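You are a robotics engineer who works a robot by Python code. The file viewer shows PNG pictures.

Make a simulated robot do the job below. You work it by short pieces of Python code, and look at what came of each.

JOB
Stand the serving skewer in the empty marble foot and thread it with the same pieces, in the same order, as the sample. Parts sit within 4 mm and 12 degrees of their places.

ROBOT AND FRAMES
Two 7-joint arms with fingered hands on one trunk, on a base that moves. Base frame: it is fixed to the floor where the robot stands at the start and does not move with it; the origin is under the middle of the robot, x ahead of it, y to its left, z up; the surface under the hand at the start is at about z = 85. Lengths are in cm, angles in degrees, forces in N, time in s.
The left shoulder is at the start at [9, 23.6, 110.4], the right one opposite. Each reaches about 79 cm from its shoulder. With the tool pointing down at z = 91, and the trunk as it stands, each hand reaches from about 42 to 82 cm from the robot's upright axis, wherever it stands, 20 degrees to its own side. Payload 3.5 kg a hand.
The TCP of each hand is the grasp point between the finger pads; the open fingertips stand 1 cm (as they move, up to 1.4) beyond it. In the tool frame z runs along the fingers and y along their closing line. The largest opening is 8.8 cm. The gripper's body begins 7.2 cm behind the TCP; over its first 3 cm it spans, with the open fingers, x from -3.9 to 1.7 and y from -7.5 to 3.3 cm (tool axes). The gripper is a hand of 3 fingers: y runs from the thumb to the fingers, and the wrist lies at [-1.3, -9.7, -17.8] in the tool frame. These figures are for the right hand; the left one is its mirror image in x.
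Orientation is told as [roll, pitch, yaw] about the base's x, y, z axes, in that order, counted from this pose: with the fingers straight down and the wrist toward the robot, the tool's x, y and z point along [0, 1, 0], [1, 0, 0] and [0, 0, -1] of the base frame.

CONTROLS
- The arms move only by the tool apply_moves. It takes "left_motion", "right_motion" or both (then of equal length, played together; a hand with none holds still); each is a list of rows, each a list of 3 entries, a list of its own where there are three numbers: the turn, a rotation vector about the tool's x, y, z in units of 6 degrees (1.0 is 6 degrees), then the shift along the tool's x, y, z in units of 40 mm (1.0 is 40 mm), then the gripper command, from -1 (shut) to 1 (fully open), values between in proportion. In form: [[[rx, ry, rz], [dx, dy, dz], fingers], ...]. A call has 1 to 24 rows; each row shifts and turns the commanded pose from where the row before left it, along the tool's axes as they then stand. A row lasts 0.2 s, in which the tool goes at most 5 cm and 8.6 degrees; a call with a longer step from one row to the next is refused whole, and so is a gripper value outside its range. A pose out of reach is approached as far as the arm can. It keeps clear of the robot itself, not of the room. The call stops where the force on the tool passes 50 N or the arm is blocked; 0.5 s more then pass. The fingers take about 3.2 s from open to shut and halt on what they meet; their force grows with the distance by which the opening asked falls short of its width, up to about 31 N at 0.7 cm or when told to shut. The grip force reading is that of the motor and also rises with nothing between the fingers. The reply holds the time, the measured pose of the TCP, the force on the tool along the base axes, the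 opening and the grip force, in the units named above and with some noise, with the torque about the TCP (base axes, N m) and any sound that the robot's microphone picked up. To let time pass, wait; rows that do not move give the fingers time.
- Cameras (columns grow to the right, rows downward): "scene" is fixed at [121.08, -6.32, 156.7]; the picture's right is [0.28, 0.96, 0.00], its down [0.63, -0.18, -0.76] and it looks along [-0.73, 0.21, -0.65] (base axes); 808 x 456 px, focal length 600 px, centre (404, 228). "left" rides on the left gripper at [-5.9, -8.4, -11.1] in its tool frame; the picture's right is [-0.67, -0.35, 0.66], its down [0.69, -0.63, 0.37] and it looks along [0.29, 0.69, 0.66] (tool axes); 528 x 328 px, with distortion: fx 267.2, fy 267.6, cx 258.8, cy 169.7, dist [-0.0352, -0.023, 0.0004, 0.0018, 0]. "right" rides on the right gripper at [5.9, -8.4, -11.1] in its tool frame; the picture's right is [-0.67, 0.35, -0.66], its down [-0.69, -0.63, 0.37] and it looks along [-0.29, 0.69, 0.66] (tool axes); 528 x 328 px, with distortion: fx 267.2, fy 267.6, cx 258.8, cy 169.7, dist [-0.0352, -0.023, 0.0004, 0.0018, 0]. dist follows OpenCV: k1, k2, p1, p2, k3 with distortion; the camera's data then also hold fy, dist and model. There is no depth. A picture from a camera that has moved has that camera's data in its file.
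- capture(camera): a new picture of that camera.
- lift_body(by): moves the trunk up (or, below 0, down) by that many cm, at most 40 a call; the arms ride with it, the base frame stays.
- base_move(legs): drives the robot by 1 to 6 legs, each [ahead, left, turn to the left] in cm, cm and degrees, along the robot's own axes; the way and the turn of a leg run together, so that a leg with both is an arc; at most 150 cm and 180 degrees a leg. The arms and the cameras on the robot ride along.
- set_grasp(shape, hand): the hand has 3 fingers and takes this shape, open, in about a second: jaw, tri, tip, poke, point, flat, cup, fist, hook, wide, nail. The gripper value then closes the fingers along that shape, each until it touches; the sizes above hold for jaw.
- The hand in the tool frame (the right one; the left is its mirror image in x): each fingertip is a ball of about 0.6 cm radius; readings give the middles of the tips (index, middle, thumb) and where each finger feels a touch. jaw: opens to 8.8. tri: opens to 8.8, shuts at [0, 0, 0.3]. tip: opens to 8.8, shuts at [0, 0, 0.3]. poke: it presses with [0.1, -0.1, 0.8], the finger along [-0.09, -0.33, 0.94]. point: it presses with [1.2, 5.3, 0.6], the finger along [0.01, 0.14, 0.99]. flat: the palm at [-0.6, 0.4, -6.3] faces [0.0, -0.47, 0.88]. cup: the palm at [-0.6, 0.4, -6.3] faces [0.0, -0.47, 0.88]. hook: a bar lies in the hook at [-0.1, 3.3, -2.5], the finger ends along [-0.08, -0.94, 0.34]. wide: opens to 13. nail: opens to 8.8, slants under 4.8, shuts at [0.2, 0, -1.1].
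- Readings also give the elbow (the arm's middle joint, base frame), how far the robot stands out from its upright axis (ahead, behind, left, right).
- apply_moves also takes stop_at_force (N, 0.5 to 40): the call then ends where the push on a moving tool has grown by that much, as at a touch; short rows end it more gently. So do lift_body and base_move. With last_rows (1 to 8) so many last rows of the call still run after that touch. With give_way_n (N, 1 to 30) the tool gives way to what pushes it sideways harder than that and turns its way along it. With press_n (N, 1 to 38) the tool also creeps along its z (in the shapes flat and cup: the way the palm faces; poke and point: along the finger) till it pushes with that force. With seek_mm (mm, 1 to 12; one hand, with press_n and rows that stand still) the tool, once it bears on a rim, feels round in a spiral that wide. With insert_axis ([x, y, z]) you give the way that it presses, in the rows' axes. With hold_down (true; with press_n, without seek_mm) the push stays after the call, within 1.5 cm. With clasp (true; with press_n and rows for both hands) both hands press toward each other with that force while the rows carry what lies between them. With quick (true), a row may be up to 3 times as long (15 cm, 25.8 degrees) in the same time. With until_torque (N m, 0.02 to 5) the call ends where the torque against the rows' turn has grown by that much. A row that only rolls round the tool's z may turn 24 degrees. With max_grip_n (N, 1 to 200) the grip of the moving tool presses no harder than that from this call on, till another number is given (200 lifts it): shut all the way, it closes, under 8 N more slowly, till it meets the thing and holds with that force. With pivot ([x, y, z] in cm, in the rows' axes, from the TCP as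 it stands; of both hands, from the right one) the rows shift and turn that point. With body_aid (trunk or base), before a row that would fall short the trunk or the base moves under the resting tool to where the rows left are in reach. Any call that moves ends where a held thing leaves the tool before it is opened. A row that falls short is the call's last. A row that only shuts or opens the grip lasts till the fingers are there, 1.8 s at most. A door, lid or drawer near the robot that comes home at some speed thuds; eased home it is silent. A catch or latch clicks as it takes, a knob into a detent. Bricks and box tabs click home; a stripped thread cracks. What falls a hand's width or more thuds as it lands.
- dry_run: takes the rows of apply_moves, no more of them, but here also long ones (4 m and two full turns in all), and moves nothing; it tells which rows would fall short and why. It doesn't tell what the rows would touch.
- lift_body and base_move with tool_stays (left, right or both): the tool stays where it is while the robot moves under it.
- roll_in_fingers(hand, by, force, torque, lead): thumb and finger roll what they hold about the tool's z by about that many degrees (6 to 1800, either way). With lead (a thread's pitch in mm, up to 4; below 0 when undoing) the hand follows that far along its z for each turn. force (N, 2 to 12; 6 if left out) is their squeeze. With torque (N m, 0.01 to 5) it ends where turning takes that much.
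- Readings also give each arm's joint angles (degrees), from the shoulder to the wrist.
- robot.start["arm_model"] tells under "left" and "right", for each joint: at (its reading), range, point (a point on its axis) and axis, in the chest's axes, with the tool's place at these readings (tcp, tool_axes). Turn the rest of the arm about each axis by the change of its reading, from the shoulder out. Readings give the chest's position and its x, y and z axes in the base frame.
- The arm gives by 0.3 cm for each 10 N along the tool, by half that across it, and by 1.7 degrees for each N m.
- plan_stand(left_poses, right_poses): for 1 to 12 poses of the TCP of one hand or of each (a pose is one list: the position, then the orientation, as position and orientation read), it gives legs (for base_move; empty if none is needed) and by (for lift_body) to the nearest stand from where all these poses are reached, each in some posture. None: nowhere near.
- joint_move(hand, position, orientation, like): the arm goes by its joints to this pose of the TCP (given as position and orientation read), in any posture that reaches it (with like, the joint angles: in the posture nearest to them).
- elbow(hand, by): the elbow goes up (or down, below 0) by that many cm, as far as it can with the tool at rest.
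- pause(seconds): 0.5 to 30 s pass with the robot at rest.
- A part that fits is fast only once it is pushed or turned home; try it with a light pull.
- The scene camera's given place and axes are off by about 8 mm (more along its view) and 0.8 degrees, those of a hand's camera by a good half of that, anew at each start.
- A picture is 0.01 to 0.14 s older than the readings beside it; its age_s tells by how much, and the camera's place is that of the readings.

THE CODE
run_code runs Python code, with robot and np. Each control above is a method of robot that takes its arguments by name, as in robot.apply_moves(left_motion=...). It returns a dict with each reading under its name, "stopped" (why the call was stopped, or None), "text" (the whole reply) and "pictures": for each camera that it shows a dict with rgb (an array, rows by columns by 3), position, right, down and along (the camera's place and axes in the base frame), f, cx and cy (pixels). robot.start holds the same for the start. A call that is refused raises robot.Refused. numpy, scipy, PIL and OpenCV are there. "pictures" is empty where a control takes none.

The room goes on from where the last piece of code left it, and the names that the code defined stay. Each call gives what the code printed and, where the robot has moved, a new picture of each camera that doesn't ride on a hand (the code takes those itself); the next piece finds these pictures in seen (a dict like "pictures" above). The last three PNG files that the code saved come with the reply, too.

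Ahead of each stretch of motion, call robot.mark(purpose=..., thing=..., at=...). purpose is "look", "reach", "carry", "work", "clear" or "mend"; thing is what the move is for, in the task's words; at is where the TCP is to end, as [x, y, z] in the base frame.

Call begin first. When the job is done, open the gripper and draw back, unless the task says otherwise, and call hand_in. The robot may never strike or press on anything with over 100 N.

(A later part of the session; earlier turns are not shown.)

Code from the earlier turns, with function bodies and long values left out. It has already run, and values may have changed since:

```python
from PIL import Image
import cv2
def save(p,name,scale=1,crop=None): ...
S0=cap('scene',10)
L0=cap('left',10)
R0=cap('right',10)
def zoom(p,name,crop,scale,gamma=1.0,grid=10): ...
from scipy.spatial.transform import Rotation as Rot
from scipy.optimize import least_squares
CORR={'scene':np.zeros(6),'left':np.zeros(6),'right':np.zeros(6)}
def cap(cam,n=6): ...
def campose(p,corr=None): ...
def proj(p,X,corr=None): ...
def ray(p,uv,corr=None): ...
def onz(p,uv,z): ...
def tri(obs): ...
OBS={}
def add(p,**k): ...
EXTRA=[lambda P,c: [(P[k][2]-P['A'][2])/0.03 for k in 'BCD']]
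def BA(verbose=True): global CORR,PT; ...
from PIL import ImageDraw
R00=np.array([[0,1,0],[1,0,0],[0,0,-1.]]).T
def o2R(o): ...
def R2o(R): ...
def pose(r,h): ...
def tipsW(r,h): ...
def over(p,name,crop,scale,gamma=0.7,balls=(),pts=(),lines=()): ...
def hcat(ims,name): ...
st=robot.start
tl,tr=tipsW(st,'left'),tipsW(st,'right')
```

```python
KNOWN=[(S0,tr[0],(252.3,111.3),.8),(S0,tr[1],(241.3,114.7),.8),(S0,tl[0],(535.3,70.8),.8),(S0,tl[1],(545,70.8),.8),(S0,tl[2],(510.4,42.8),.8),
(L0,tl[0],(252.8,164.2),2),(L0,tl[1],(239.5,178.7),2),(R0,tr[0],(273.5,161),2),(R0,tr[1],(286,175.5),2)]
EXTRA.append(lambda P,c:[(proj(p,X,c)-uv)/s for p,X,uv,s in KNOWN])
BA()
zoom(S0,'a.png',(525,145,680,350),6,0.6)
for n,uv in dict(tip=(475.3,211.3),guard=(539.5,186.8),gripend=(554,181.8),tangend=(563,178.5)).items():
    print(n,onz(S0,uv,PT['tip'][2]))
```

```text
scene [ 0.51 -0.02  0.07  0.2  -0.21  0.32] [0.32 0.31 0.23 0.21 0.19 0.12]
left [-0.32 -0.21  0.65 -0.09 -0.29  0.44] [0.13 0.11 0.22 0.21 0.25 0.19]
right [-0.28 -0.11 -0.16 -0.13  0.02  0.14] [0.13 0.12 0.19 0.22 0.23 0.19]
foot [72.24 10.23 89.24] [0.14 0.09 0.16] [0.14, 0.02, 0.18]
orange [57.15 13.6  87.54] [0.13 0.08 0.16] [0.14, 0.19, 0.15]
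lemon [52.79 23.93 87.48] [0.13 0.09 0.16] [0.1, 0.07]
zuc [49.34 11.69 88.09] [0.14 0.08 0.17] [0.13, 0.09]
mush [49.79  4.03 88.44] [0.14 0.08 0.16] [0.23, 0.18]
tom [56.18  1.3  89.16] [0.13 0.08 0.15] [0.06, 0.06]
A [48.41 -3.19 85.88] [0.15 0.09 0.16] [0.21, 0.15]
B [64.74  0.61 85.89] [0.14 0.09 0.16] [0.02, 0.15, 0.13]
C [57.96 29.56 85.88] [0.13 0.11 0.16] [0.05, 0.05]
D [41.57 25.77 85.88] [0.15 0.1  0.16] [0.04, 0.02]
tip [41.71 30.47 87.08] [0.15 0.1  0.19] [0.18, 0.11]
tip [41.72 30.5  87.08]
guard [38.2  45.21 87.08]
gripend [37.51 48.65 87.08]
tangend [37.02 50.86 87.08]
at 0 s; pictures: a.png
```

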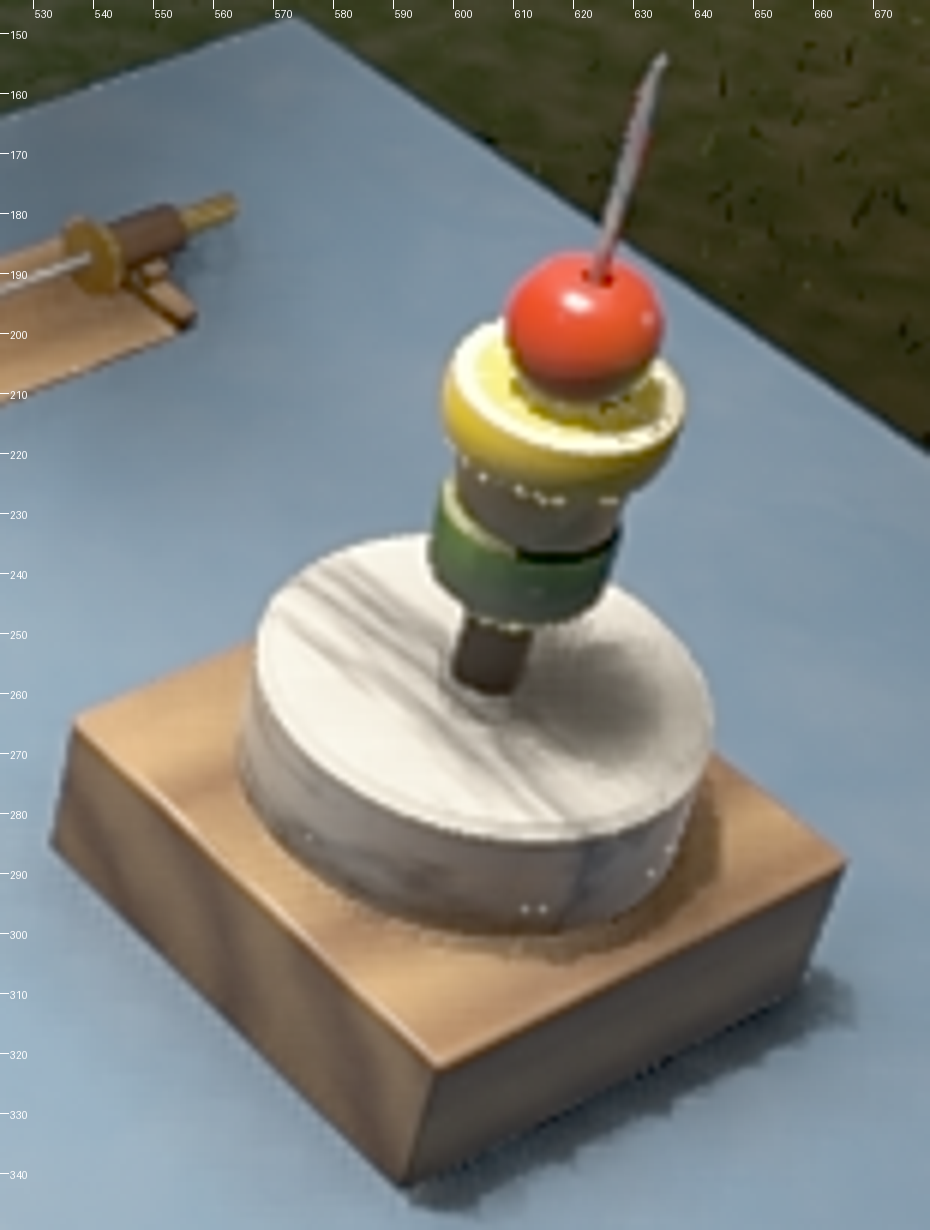

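```python
add(S0,p1=(537,264.5),p2=(597.8,322.3),p3=(665.8,288),p1b=(532.8,285))
add(L0,p1=(346.5,172.8),p2=(297.3,140.3),p3=(257.8,195.5),p1b=(358.7,182.5))
BA()
def circ(c,r,n=(0,0,1)):
    n=np.array(n,float);n/=np.linalg.norm(n);a=np.cross(n,[1,0.01,0.02]);a/=np.linalg.norm(a);b=np.cross(n,a)
    t=np.linspace(0,2*np.pi,50)[:,None];return np.array(c)+r*(np.cos(t)*a+np.sin(t)*b)
sb=tri([(S0,(605.3,256.3)),(L0,(283,178))]);print('sample base',sb)
def onaxis(p,uv,c,n=np.array([0,0,1.])):
    o,d=ray(p,uv);s=np.linalg.lstsq(np.array([n,-d]).T,o-c,rcond=None)[0];return s[0],np.linalg.norm(c+n*s[0]-o-d*s[1])
for n,uv in dict(tip=(634.8,153.5),tom=(624.2,190.5)).items(): print(n,onaxis(S0,uv,sb))
for n,(a,b) in dict(foot=((379.5,360),(460.5,362)),foothole=((415.3,358.3),(424.3,358.3)),zuc=((374.5,254),(400.7,254)),mush=((331,265),(355.7,265)),lemon=((446.7,256),(479.2,256.5)),tom=((323.3,297),(346,297)),zh=((385.4,254),(389.8,254))).items():
    z=PT.get(n,PT['foot'] if n=='foothole' else PT['zuc'])[2];print(n,np.linalg.norm(onz(S0,a,z)-onz(S0,b,z)))
print('zuc hole',np.linalg.norm(onz(R0,(30.6,151),88.1)-onz(R0,(37.3,151),88.1)))
tip=PT['tip'];e=onz(S0,(563,178.5),tip[2]);ax=(e-tip)/np.linalg.norm(e-tip);print(ax,np.linalg.norm(e-tip), np.degrees(np.arctan2(-ax[0],ax[1])))
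print('blade from left',onz(L0,(406.7,327),tip[2]), (onz(L0,(406.7,327),tip[2])-tip)/np.linalg.norm(onz(L0,(406.7,327),tip[2])-tip))
def skew(tip,ax): return [[tip,tip+ax*20.9],circ(tip+ax*15.1,1.4,ax),circ(tip+ax*15.4,1.4,ax),circ(tip+ax*15.4,.8,ax),circ(tip+ax*18.4,.8,ax),circ(tip+ax*20.9,.45,ax)]
over(S0,'a.png',(465,160,585,230),12,lines=skew(tip,ax))
zs=np.cumsum([3.3,2.2,2.55,1.6,3.3])
over(S0,'b.png',(560,145,680,300),7,lines=[circ(sb+[0,0,z],r) for z,r in [(0,5.5),(zs[0],2.2),(zs[1],2.2),(zs[1],2),(zs[2],2.7),(zs[3],2.7),(zs[4],.35)]])
```

```text
scene [ 0.46  0.13  0.16  0.31 -0.18  0.34] [0.31 0.29 0.22 0.2  0.19 0.12]
left [-0.3  -0.2   0.52 -0.08 -0.39  0.43] [0.12 0.11 0.13 0.21 0.2  0.18]
right [-0.29 -0.11 -0.19 -0.14  0.06  0.18] [0.13 0.12 0.19 0.22 0.23 0.19]
foot [72.25 10.21 89.29] [0.14 0.09 0.16] [0.22, 0.1, 0.2]
orange [57.15 13.59 87.59] [0.13 0.08 0.15] [0.15, 0.21, 0.16]
lemon [52.77 23.92 87.52] [0.12 0.09 0.16] [0.06, 0.04]
zuc [49.34 11.69 88.14] [0.14 0.08 0.17] [0.13, 0.09]
mush [49.79  4.03 88.49] [0.14 0.08 0.16] [0.23, 0.18]
tom [56.17  1.3  89.21] [0.13 0.08 0.15] [0.06, 0.06]
A [48.39 -3.18 85.94] [0.15 0.09 0.16] [0.17, 0.13]
B [64.73  0.61 85.94] [0.14 0.09 0.16] [0.05, 0.19, 0.13]
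C [57.95 29.55 85.94] [0.13 0.11 0.16] [0.14, 0.13]
D [41.54 25.76 85.93] [0.14 0.1  0.16] [0.05, 0.02]
tip [41.67 30.47 87.11] [0.14 0.1  0.19] [0.19, 0.12]
p1 [60.61 33.36 90.13] [0.12 0.11 0.14] [0.01, 0.01]
p2 [74.07 36.37 90.16] [0.14 0.13 0.15] [0.3, 0.47]
p3 [70.93 49.86 90.14] [0.15 0.16 0.16] [0.13, 0.18]
p1b [60.53 33.34 85.4 ] [0.13 0.11 0.16] [0.05, 0.05]
sample base [65.76 41.63 94.34]
tip (np.float64(18.398367864359695), np.float64(0.062404013666211525))
tom (np.float64(12.341634185654815), np.float64(0.058947107049045364))
foot 11.116194016879476
foothole 1.2403562868396838
zuc 4.393233590879559
mush 4.043309462728763
lemon 5.455756728716403
tom 3.473565453524649
zh 0.7377949216088672
zuc hole 0.7521819941033421
[-0.22  0.97  0.  ] 20.92723414185682 12.952648959369778
blade from left [39.28 40.76 87.11] [-0.23  0.97  0.  ]
at 0 s; pictures: a.png, b.png
```

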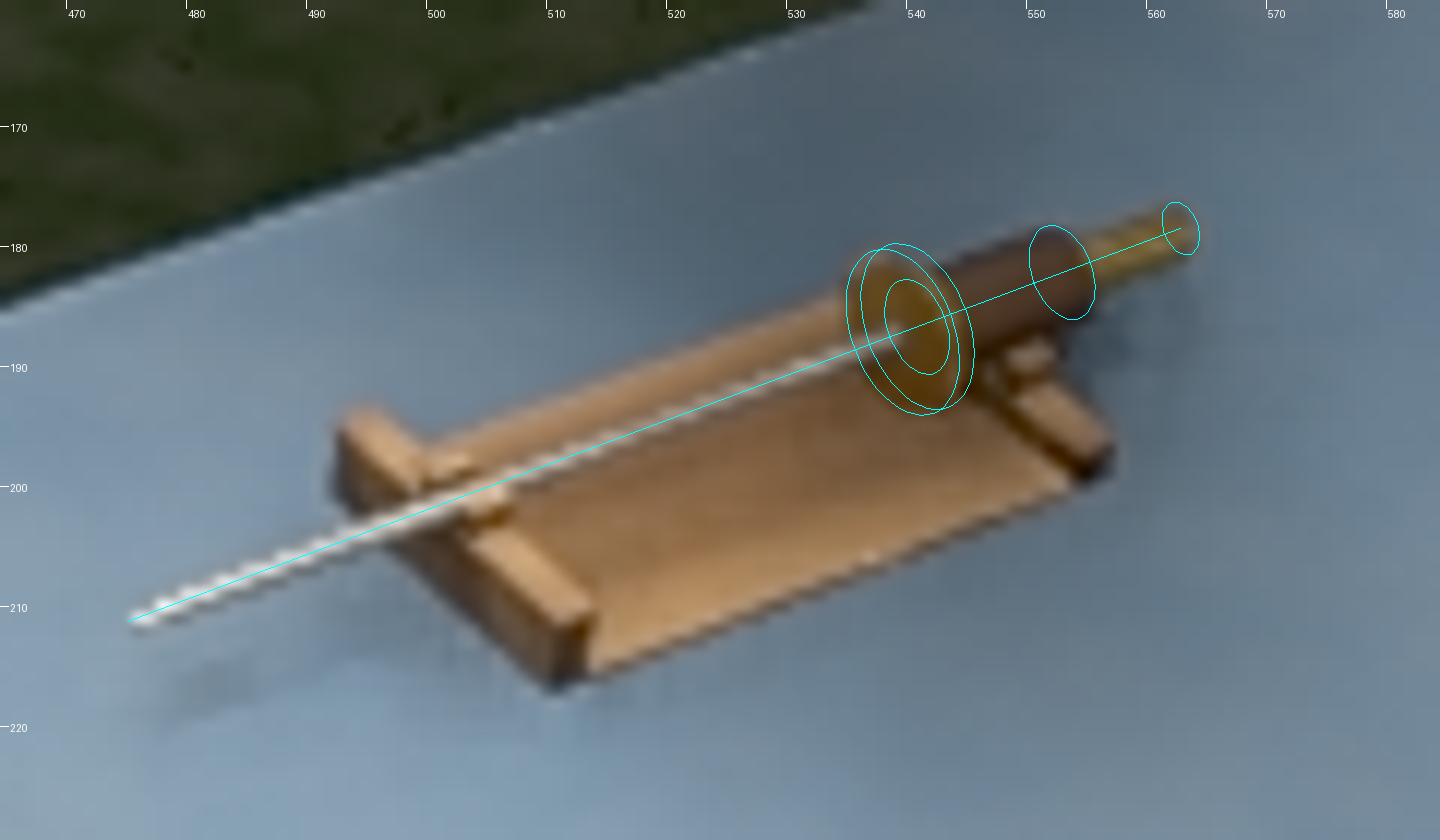

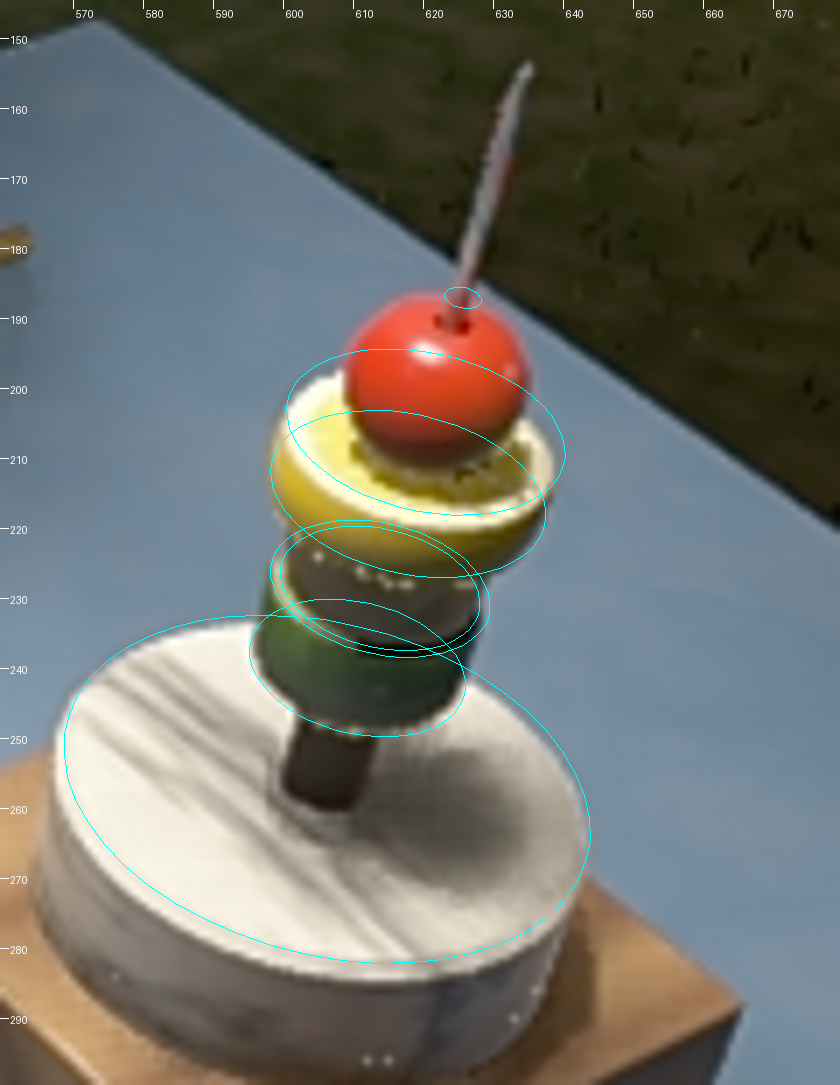

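```python
from scipy.spatial.transform import Slerp
from scipy.interpolate import PchipInterpolator
LAST=dict(robot.start)
def gcmd(w): return float(np.clip(w/4.4-1,-1,1))
def rows_from(poses,g):
    rows=[]
    for i,((p0,Ra),(p1,Rb)) in enumerate(zip(poses[:-1],poses[1:])):
        rv=np.degrees(Rot.from_matrix(Ra.T@Rb).as_rotvec())/6;d=Ra.T@(p1-p0)/4
        rows.append([rv.tolist(),d.tolist(),float(g[i] if np.ndim(g) else g)])
    return rows
def path(way,v=3.2,w=6.5,n=None):
    P=np.array([q[0] for q in way],float);Rs=Rot.from_matrix([q[1] for q in way])
    seg=[max(np.linalg.norm(P[i+1]-P[i])/v,np.degrees((Rs[i].inv()*Rs[i+1]).magnitude())/w,1e-3) for i in range(len(P)-1)]
    s=np.r_[0,np.cumsum(seg)];N=n or int(np.ceil(s[-1]+1.4))
    vel=np.minimum(1,np.minimum(np.arange(N)+.8,N-np.arange(N)-.2)/2.4);u=np.clip(np.r_[0,np.cumsum(vel)]/vel.sum()*s[-1],0,s[-1])
    return list(zip(PchipInterpolator(s,P)(u),Slerp(s,Rs)(u).as_matrix()))
def show(r,h):
    print('stopped:',r['stopped'],'t',r.get('time_s'))
    print({k[len(h)+1:]:v for k,v in r.items() if k.startswith(h+'_')})
    print({k:v for k,v in r.items() if not k.startswith(('left_','right_')) and k not in('text','pictures','stopped','time_s','arm_model','stands out','chest axes')})
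def go(h,way,g,v=3.2,w=6.5,n=None,**kw):
    global LAST
    rows=rows_from(path([pose(LAST,h)]+way,v,w,n),g)
    assert len(rows)<=24,len(rows)
    r=robot.apply_moves(**{h+'_motion':rows},**kw);LAST=r;show(r,h)
    print('target',way[-1][0],R2o(way[-1][1]));return r
def dry(h,way,g=0):
    r=robot.dry_run(**{h+'_motion':rows_from([pose(LAST,h)]+way,g)});print(r['text']);return r
yawS=13.1;ax=np.array([-np.sin(np.radians(yawS)),np.cos(np.radians(yawS)),0])
al=10
Rg=o2R([al,0,yawS]);G=PT['tip']+ax*13.0
F=PT['foot']
for yw in (15,30,45):
    Rf=o2R([al-90,0,yw])
    print(yw,'wrist',F+[0,0,5.5]+Rf@[1.3,-9.7,-17.8])
    dry('left',[(G-Rg[:,2]*12,Rg),(G,Rg),(G+[0,0,8],Rg),(np.array([50,28,104.]),o2R([al-45,0,(yw+13)/2])),(F+[0,0,12],Rf),(F+[0,0,5.5],Rf)])
```

```text
15 wrist [58.28 24.85 96.61]
every row is in reach
left fingertips at the last pose, as now bent (base frame): [[76.9, 11.0, 95.5], [77.0, 11.2, 94.1], [67.3, 8.6, 95.0]]
30 wrist [54.97 20.73 96.61]
every row is in reach
left fingertips at the last pose, as now bent (base frame): [[76.5, 12.2, 95.5], [76.5, 12.4, 94.1], [67.8, 7.4, 95.0]]
45 wrist [52.83 15.9  96.61]
every row is in reach
left fingertips at the last pose, as now bent (base frame): [[75.8, 13.3, 95.5], [75.8, 13.4, 94.1], [68.7, 6.4, 95.0]]
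at 0 s; pictures: scene
```

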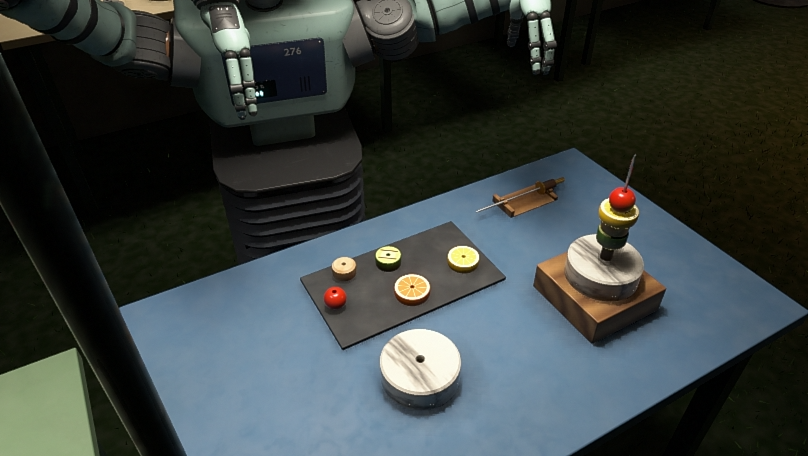

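```python
robot.mark(purpose='reach',thing='serving skewer',at=G.tolist())
r=go('left',[(G-Rg[:,2]*10,Rg)],gcmd(3.0),v=2.6)
L1=cap('left');S1=cap('scene');R1=cap('right');r1=r
over(L1,'a.png',(0,0,528,328),2,0.8)
over(L1,'b.png',(270,120,500,328),5,0.7,lines=skew(PT['tip'],ax))
```

```text
stopped: None t 3.1
{'position': [39.28, 41.44, 97.15], 'orientation': [9.7, -0.1, 12.8], 'ft_force': [0.1, 0.4, 0.8], 'ft_torque': [-0.02, -0.02, -0.01], 'grip_width': 2.99, 'finger_force': 0.0, 'shape': 'jaw', 'fingertips': [[-0.59, 2.04, 0.29], [0.87, 2.08, 0.28], [-0.02, -2.12, 0.24]], 'joint angles': [53.1, 127.6, -48.7, 139.7, 85.2, -60.4, 81.2], 'elbow': [6.28, 49.42, 125.54]}
{"left joints allow a turn about the tool's z of": [110.0, -50.0], 'trunk travel left (down, up)': [-18.1, 27.4], 'robot x, y, heading': [0.09, 0.11, -0.2], 'chest position': [3.23, 0.09, 110.12]}
target [39.12 41.44 96.96] [10.   0.  13.1]
at 3 s; pictures: scene, a.png, b.png
```

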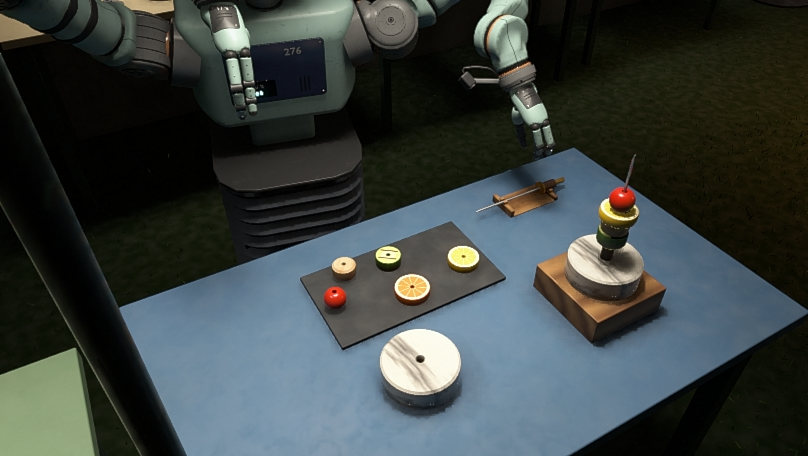

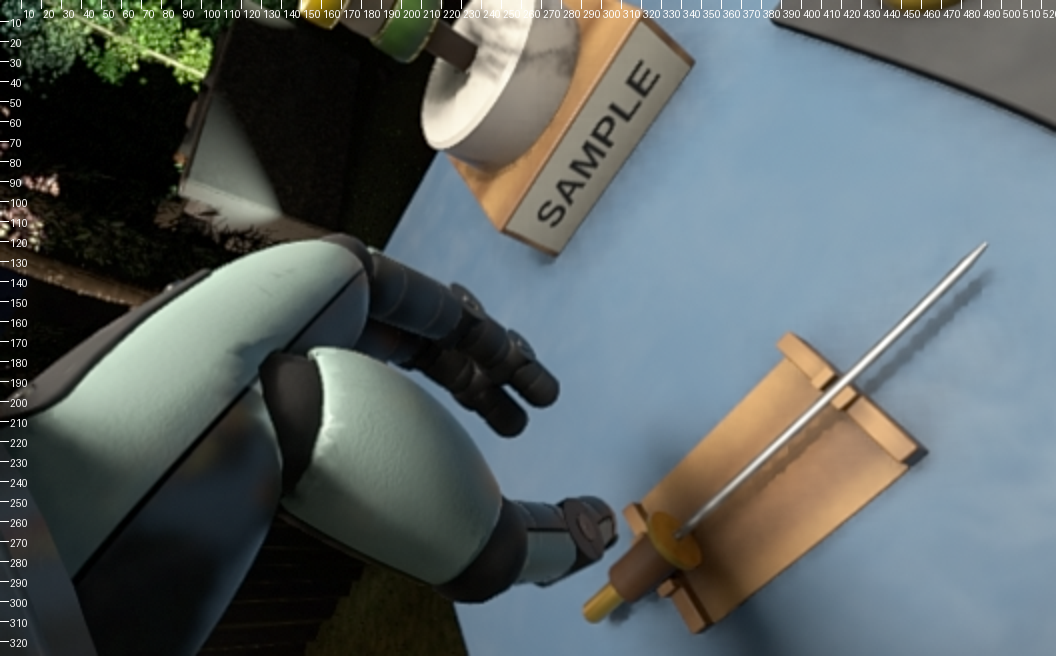

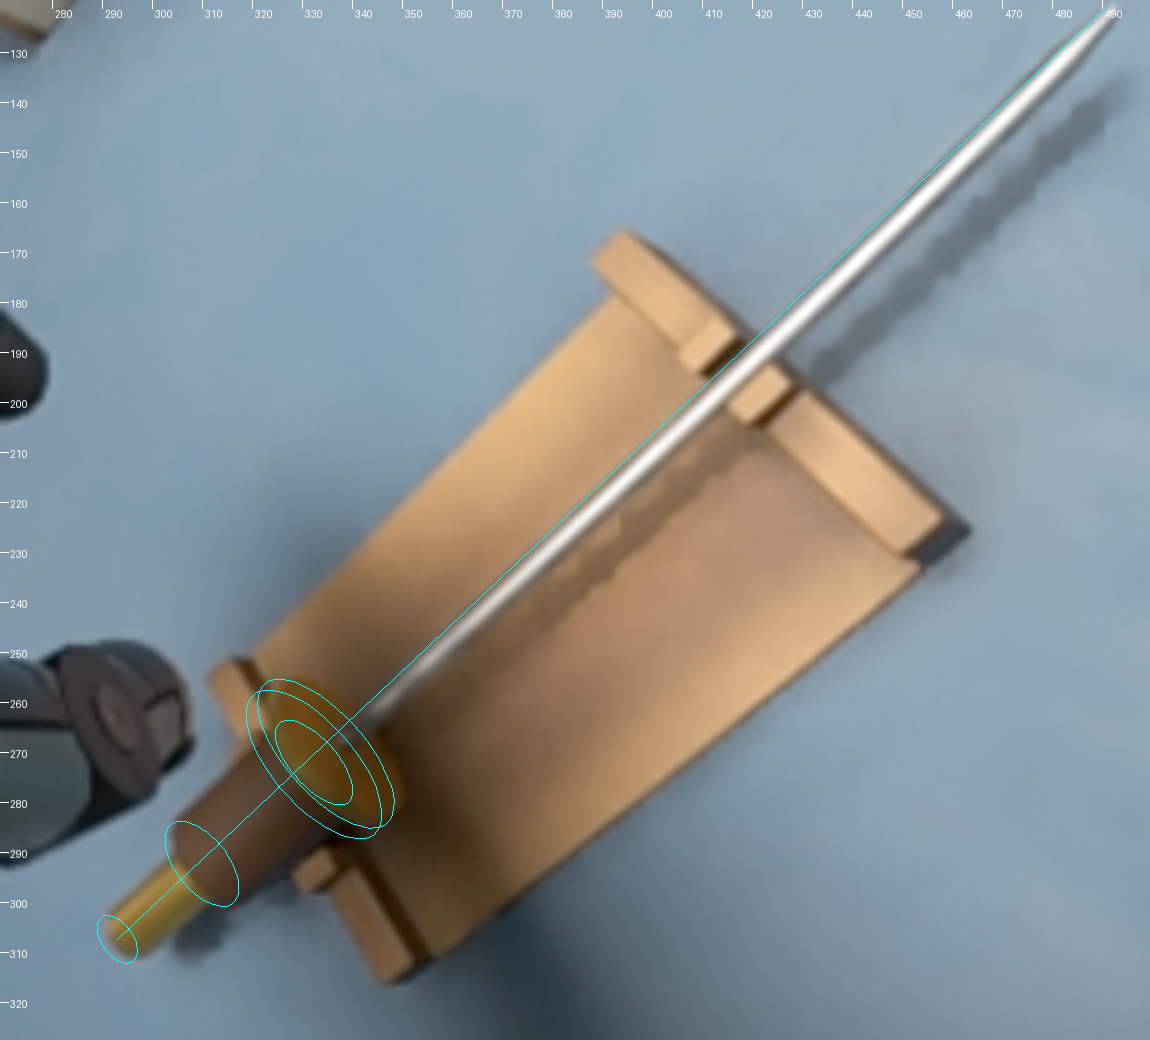

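```python
hcat([zoom(L1,'t.png',(280,240,370,325),10,0.6),zoom(L1,'t.png',(470,105,510,150),10,0.8)],'a.png')
hcat([zoom(L1,'t.png',(230,0,410,140),6,0.8),over(L1,'t.png',(235,170,295,230),10,0.6,balls=[(x,.6) for x in tipsW(r1,'left')])],'b.png')
zoom(S1,'c.png',(445,0,580,170),6,0.7)
import os;os.remove('t.png')
```

```text
at 3 s; pictures: a.png, b.png, c.png
```

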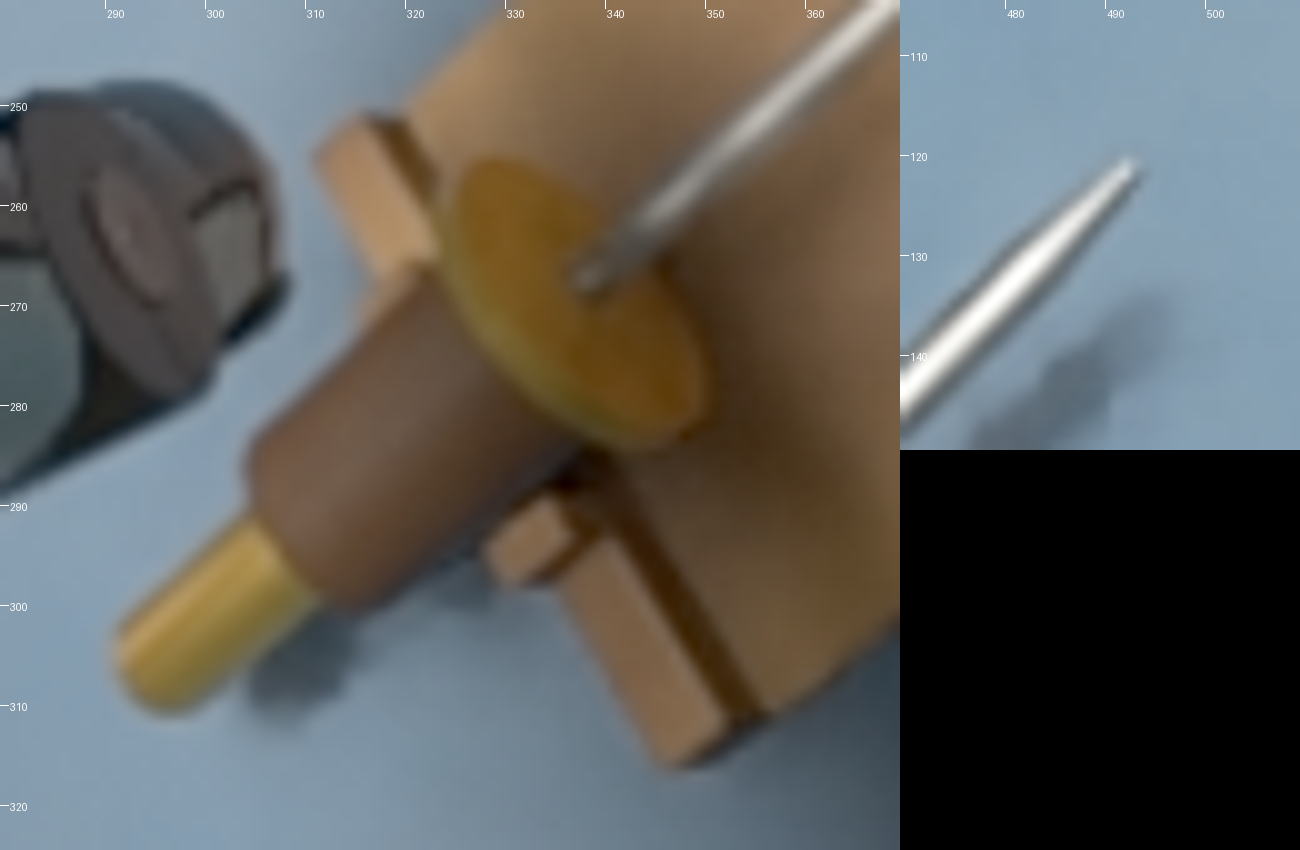

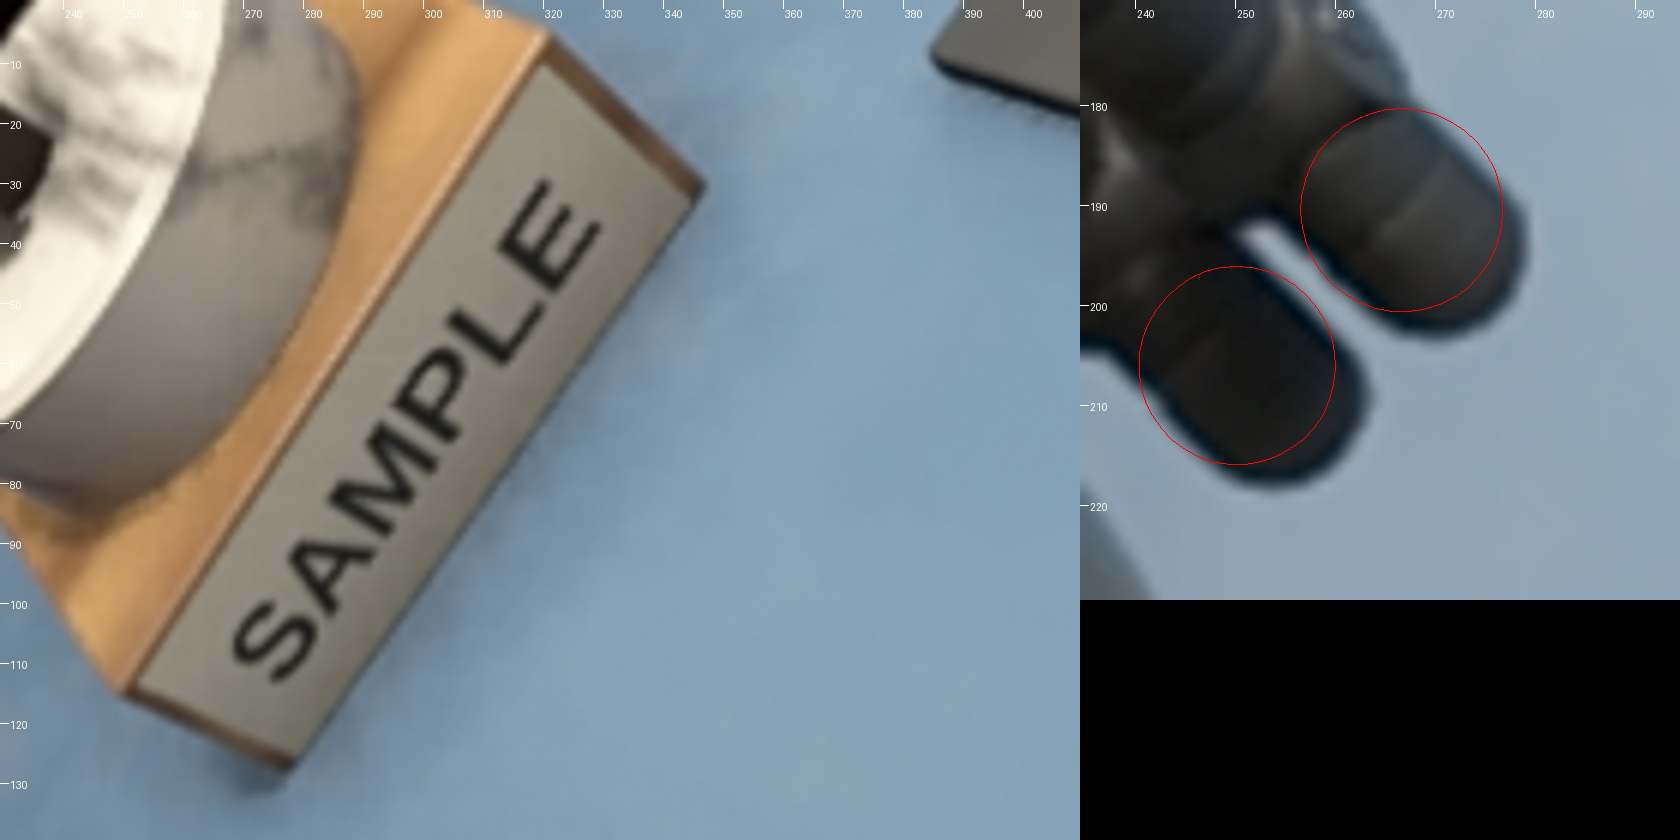

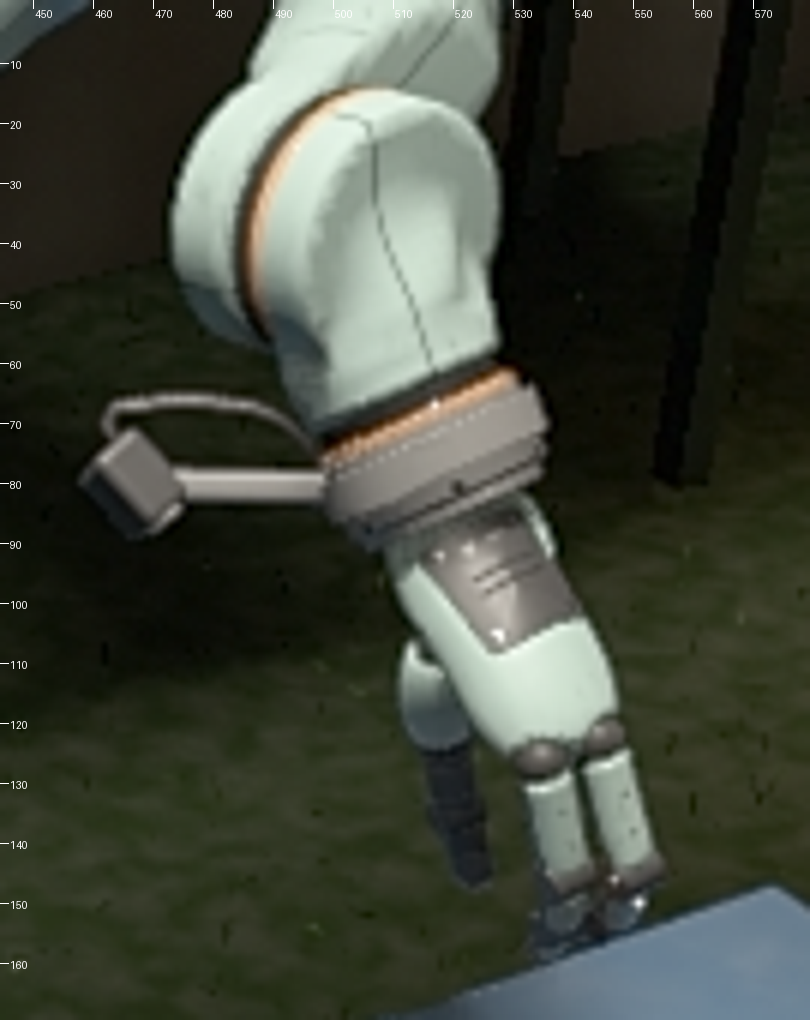

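```python
add(L1,tip=(492.8,120.7),guard=(337.7,268.3),p1=(320.3,4.5),p1b=(347.5,30.3),C=(384.3,8),tang=(294.8,306.2),p4=(249.3,114.5),p4b=(278,128.3),rA=(394,165),rB=(458.5,223))
add(S0,guard=(539.2,187.0),tang=(562.7,178.7),rA=(513.8,210.6),rB=(492.3,194.5))
add(L0,p4=(298,238.8),p4b=(312.8,243.8),rA=(411.3,283.5),rB=(452,319))
BA()
K0=list(KNOWN)
KNOWN[:]=[(p,X,uv,s if p['cam']=='scene' else 8) for p,X,uv,s in K0]
BA()
print(proj(L1,tipsW(r1,'left')),proj(R0,tr))
```

```text
scene [ 0.61  0.02  0.19  0.23 -0.29  0.38] [0.28 0.24 0.19 0.15 0.17 0.11]
left [-0.45 -0.19  0.67 -0.03 -0.15  0.34] [0.09 0.09 0.08 0.09 0.12 0.12]
right [-0.29 -0.1  -0.15 -0.1   0.11  0.16] [0.13 0.12 0.18 0.21 0.21 0.17]
foot [72.27 10.17 89.33] [0.12 0.09 0.11] [0.17, 0.09, 0.15]
orange [57.19 13.54 87.61] [0.11 0.07 0.11] [0.21, 0.24, 0.15]
lemon [52.83 23.87 87.53] [0.1  0.07 0.11] [0.09, 0.07]
zuc [49.38 11.64 88.16] [0.11 0.08 0.12] [0.1, 0.07]
mush [49.83  3.99 88.51] [0.12 0.07 0.12] [0.22, 0.17]
tom [56.21  1.26 89.24] [0.12 0.07 0.11] [0.05, 0.05]
A [48.44 -3.22 85.96] [0.13 0.08 0.1 ] [0.19, 0.15]
B [64.77  0.56 85.97] [0.13 0.08 0.1 ] [0.11, 0.34, 0.16]
C [57.99 29.49 85.96] [0.1  0.07 0.09] [0.2, 0.23, 0.02]
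D [41.61 25.71 85.95] [0.09 0.08 0.1 ] [0.29, 0.16]
tip [41.73 30.45 87.07] [0.09 0.07 0.11] [0.18, 0.2, 0.12]
p1 [60.66 33.29 90.17] [0.1  0.07 0.09] [0.1, 0.24, 0.13]
p2 [74.08 36.31 90.15] [0.11 0.11 0.12] [0.34, 0.55]
p3 [70.93 49.78 90.11] [0.12 0.11 0.12] [0.04, 0.06]
p1b [60.57 33.25 85.41] [0.1  0.08 0.1 ] [0.11, 0.13, 0.13]
guard [38.33 44.92 87.12] [0.09 0.11 0.13] [0.1, 0.23]
tang [37.07 50.65 87.05] [0.1  0.13 0.13] [0.03, 0.05]
p4 [57.3  46.5  90.29] [0.16 0.1  0.14] [0.21, 0.3]
p4b [57.28 46.53 85.51] [0.17 0.11 0.17] [0.07, 0.1]
rA [43.21 36.95 86.87] [0.09 0.08 0.11] [0.03, 2.62, 0.68]
rB [37.49 35.63 86.76] [0.08 0.08 0.13] [0.03, 0.24, 0.1]
scene [ 0.6   0.01  0.14  0.23 -0.27  0.35] [0.3  0.24 0.2  0.15 0.18 0.12]
left [-0.5  -0.17  0.65 -0.01 -0.15  0.31] [0.13 0.16 0.08 0.09 0.13 0.13]
right [-0.13 -0.15 -0.19 -0.11 -0.    0.16] [0.19 0.19 0.19 0.22 0.23 0.21]
foot [72.31 10.19 89.37] [0.15 0.1  0.14] [0.2, 0.08, 0.17]
orange [57.23 13.57 87.64] [0.15 0.09 0.14] [0.22, 0.24, 0.14]
lemon [52.85 23.9  87.56] [0.14 0.09 0.14] [0.1, 0.08]
zuc [49.41 11.66 88.19] [0.16 0.09 0.15] [0.06, 0.05]
mush [49.86  4.   88.54] [0.16 0.09 0.14] [0.26, 0.2]
tom [56.25  1.27 89.27] [0.16 0.09 0.13] [0.01, 0.01]
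A [48.47 -3.22 85.99] [0.17 0.1  0.13] [0.17, 0.11]
B [64.81  0.58 86.  ] [0.16 0.09 0.13] [0.14, 0.36, 0.13]
C [58.02 29.51 85.99] [0.14 0.09 0.13] [0.22, 0.25, 0.06]
D [41.62 25.74 85.98] [0.15 0.1  0.13] [0.31, 0.17]
tip [41.74 30.47 87.09] [0.14 0.09 0.14] [0.18, 0.2, 0.11]
p1 [60.68 33.32 90.21] [0.14 0.09 0.12] [0.16, 0.29, 0.16]
p2 [74.1  36.34 90.18] [0.15 0.12 0.15] [0.32, 0.51]
p3 [70.95 49.81 90.15] [0.16 0.13 0.16] [0.05, 0.07]
p1b [60.59 33.28 85.44] [0.14 0.09 0.13] [0.09, 0.15, 0.12]
guard [38.33 44.96 87.15] [0.15 0.13 0.15] [0.08, 0.2]
tang [37.07 50.69 87.08] [0.16 0.15 0.16] [0.02, 0.03]
p4 [57.3  46.53 90.35] [0.2  0.12 0.16] [0.19, 0.28]
p4b [57.28 46.56 85.56] [0.21 0.12 0.19] [0.05, 0.07]
rA [43.23 36.99 86.9 ] [0.15 0.1  0.14] [0.03, 2.59, 0.7]
rB [37.49 35.66 86.78] [0.14 0.1  0.16] [0.05, 0.25, 0.12]
[[268.97 190.6 ]
 [252.27 206.2 ]
 [292.64 256.44]] [[270.89 161.89]
 [282.83 175.82]
 [208.13 307.1 ]]
at 3 s; pictures: none, as the robot has not moved
```

```python
OBS['rA']=[o for o in OBS['rA'] if o[0] is not S0];BA(False)
ax=PT['tang']-PT['tip'];ax[2]=0;ax/=np.linalg.norm(ax);yawS=np.degrees(np.arctan2(-ax[0],ax[1]));print(yawS)
Rg=o2R([10,0,yawS]);C=PT['guard']-ax*2.0;C[2]=87.1
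G=C-Rg[:,2]*0.25
robot.mark(purpose='reach',thing='serving skewer',at=G.tolist())
r=go('left',[(G,Rg)],gcmd(1.8),v=1.6);r2=r
L2=cap('left');S2=cap('scene')
def skew(tip,ax): return [[tip,tip+ax*20.8],circ(tip+ax*14.88,1.35,ax),circ(tip+ax*15.2,1.35,ax),circ(tip+ax*18.3,.78,ax),circ(tip+ax*20.7,.42,ax)]
over(L2,'a.png',(200,100,500,328),4,0.7,lines=skew(PT['tip'],ax),balls=[(x,.6) for x in tipsW(r,'left')])
over(S2,'b.png',(465,140,585,230),10,lines=skew(PT['tip'],ax),balls=[(x,.6) for x in tipsW(r,'left')])
```

```text
13.023666687479512
stopped: None t 5.2
{'position': [38.46, 42.93, 87.2], 'orientation': [10.2, 0.3, 13.3], 'ft_force': [0.6, -0.4, 0.4], 'ft_torque': [-0.01, 0.02, 0.0], 'grip_width': 1.81, 'finger_force': 0.1, 'shape': 'jaw', 'fingertips': [[-0.55, 1.44, 0.34], [0.91, 1.47, 0.32], [0.0, -1.64, 0.21]], 'joint angles': [43.8, 117.7, -59.0, 138.7, 57.2, -57.8, 96.4], 'elbow': [9.47, 51.62, 121.75]}
{"left joints allow a turn about the tool's z of": [20.0, -50.0], 'trunk travel left (down, up)': [-18.1, 27.4], 'robot x, y, heading': [0.09, 0.11, -0.2], 'chest position': [3.24, 0.1, 110.12]}
target [38.79 42.97 87.35] [10.    0.   13.02]
at 5 s; pictures: scene, a.png, b.png
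```

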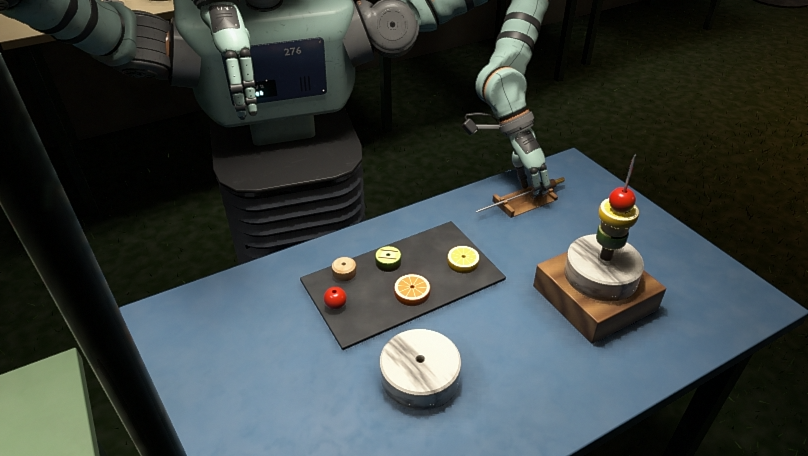

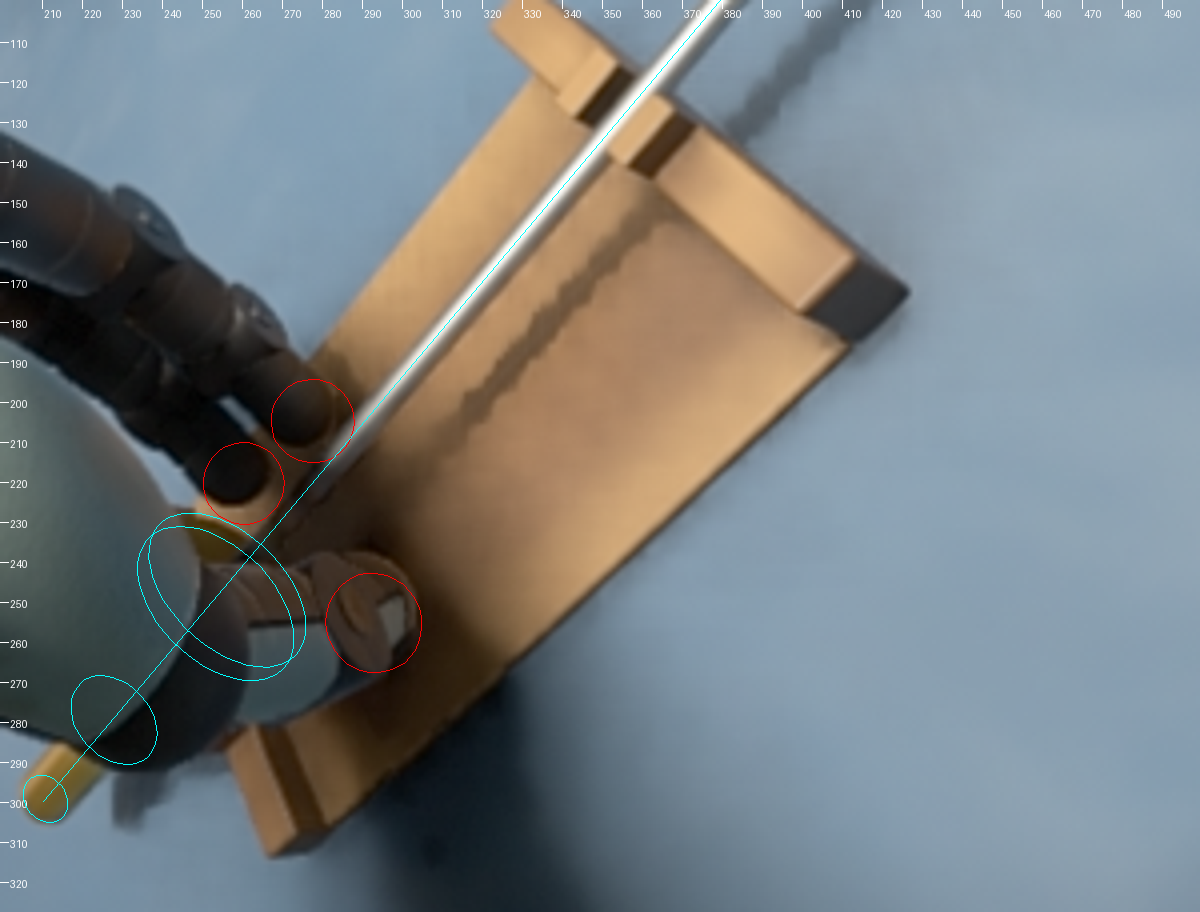

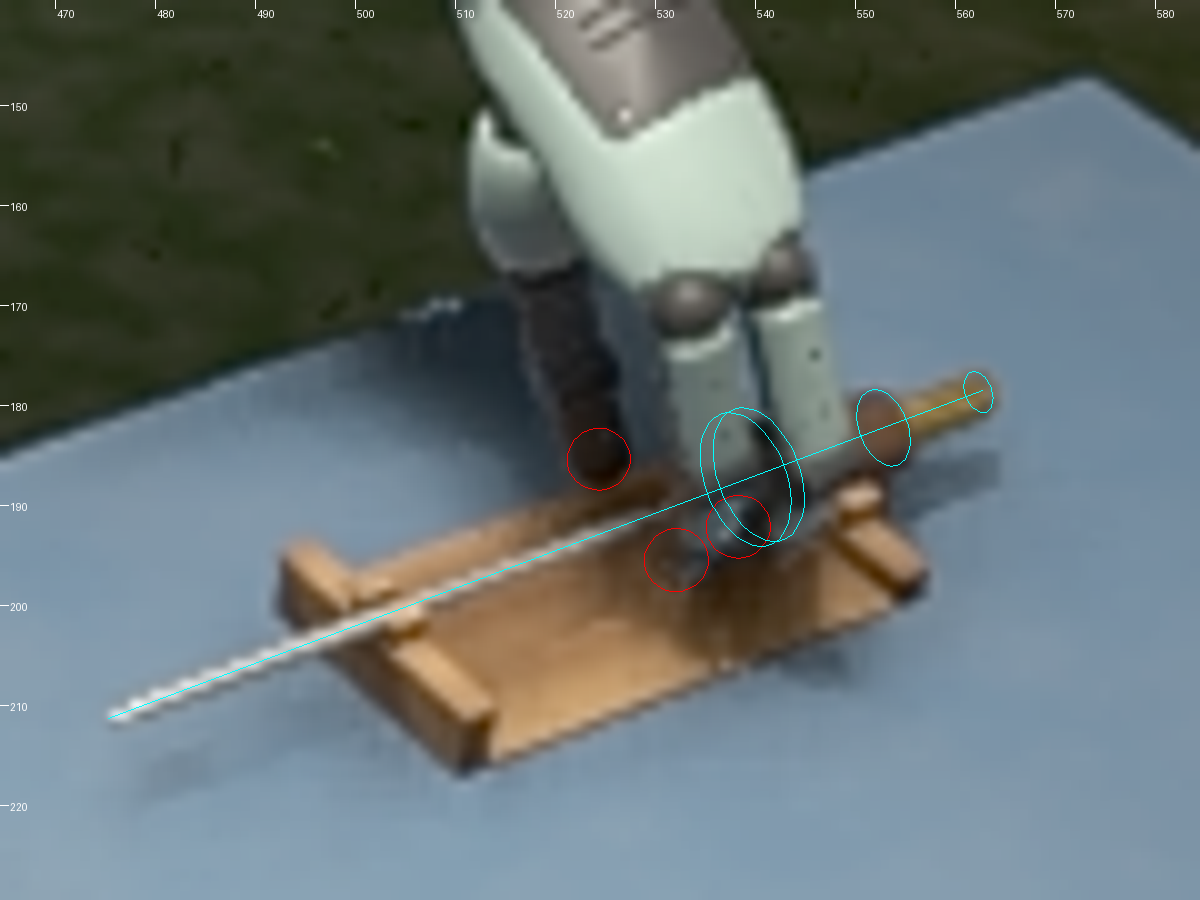

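```python
r=robot.apply_moves(left_motion=[[[0,0,0],[0,0.36/4,-0.06/4],gcmd(1.8)],[[0,0,0],[0,0,0],-1],[[0,0,0],[0,0,0],-1],[[0,0,0],[0,0,0],-1]],max_grip_n=18)
LAST=r;show(r,'left');r3=r
L3=cap('left');S3=cap('scene')
over(L3,'a.png',(180,0,528,328),3,0.7,lines=skew(PT['tip'],ax),balls=[(x,.6) for x in tipsW(r,'left')])
over(S3,'b.png',(465,140,585,230),10,lines=skew(PT['tip'],ax),balls=[(x,.6) for x in tipsW(r,'left')])
```

```text
stopped: None t 7.3
{'position': [38.91, 42.78, 87.57], 'orientation': [10.2, 0.2, 13.3], 'ft_force': [1.2, -0.5, 5.6], 'mean force': [1.19, 0.3, 5.68], 'ft_torque': [0.0, 0.0, 0.0], 'grip_width': 0.1, 'finger_force': 4.6, 'shape': 'jaw', 'fingertips': [[-0.45, 0.34, 0.35], [0.92, 0.23, 0.24], [0.13, -0.32, 0.06]], 'touch': [None, None, [-0.01, -0.1, 0.24]], 'joint angles': [44.2, 117.2, -58.3, 138.1, 58.5, -58.4, 95.5], 'elbow': [10.01, 51.57, 121.93]}
{"left joints allow a turn about the tool's z of": [20.0, -50.0], 'trunk travel left (down, up)': [-18.1, 27.4], 'robot x, y, heading': [0.09, 0.11, -0.2], 'chest position': [3.26, 0.02, 110.23]}
at 7 s; pictures: scene, a.png, b.png
```

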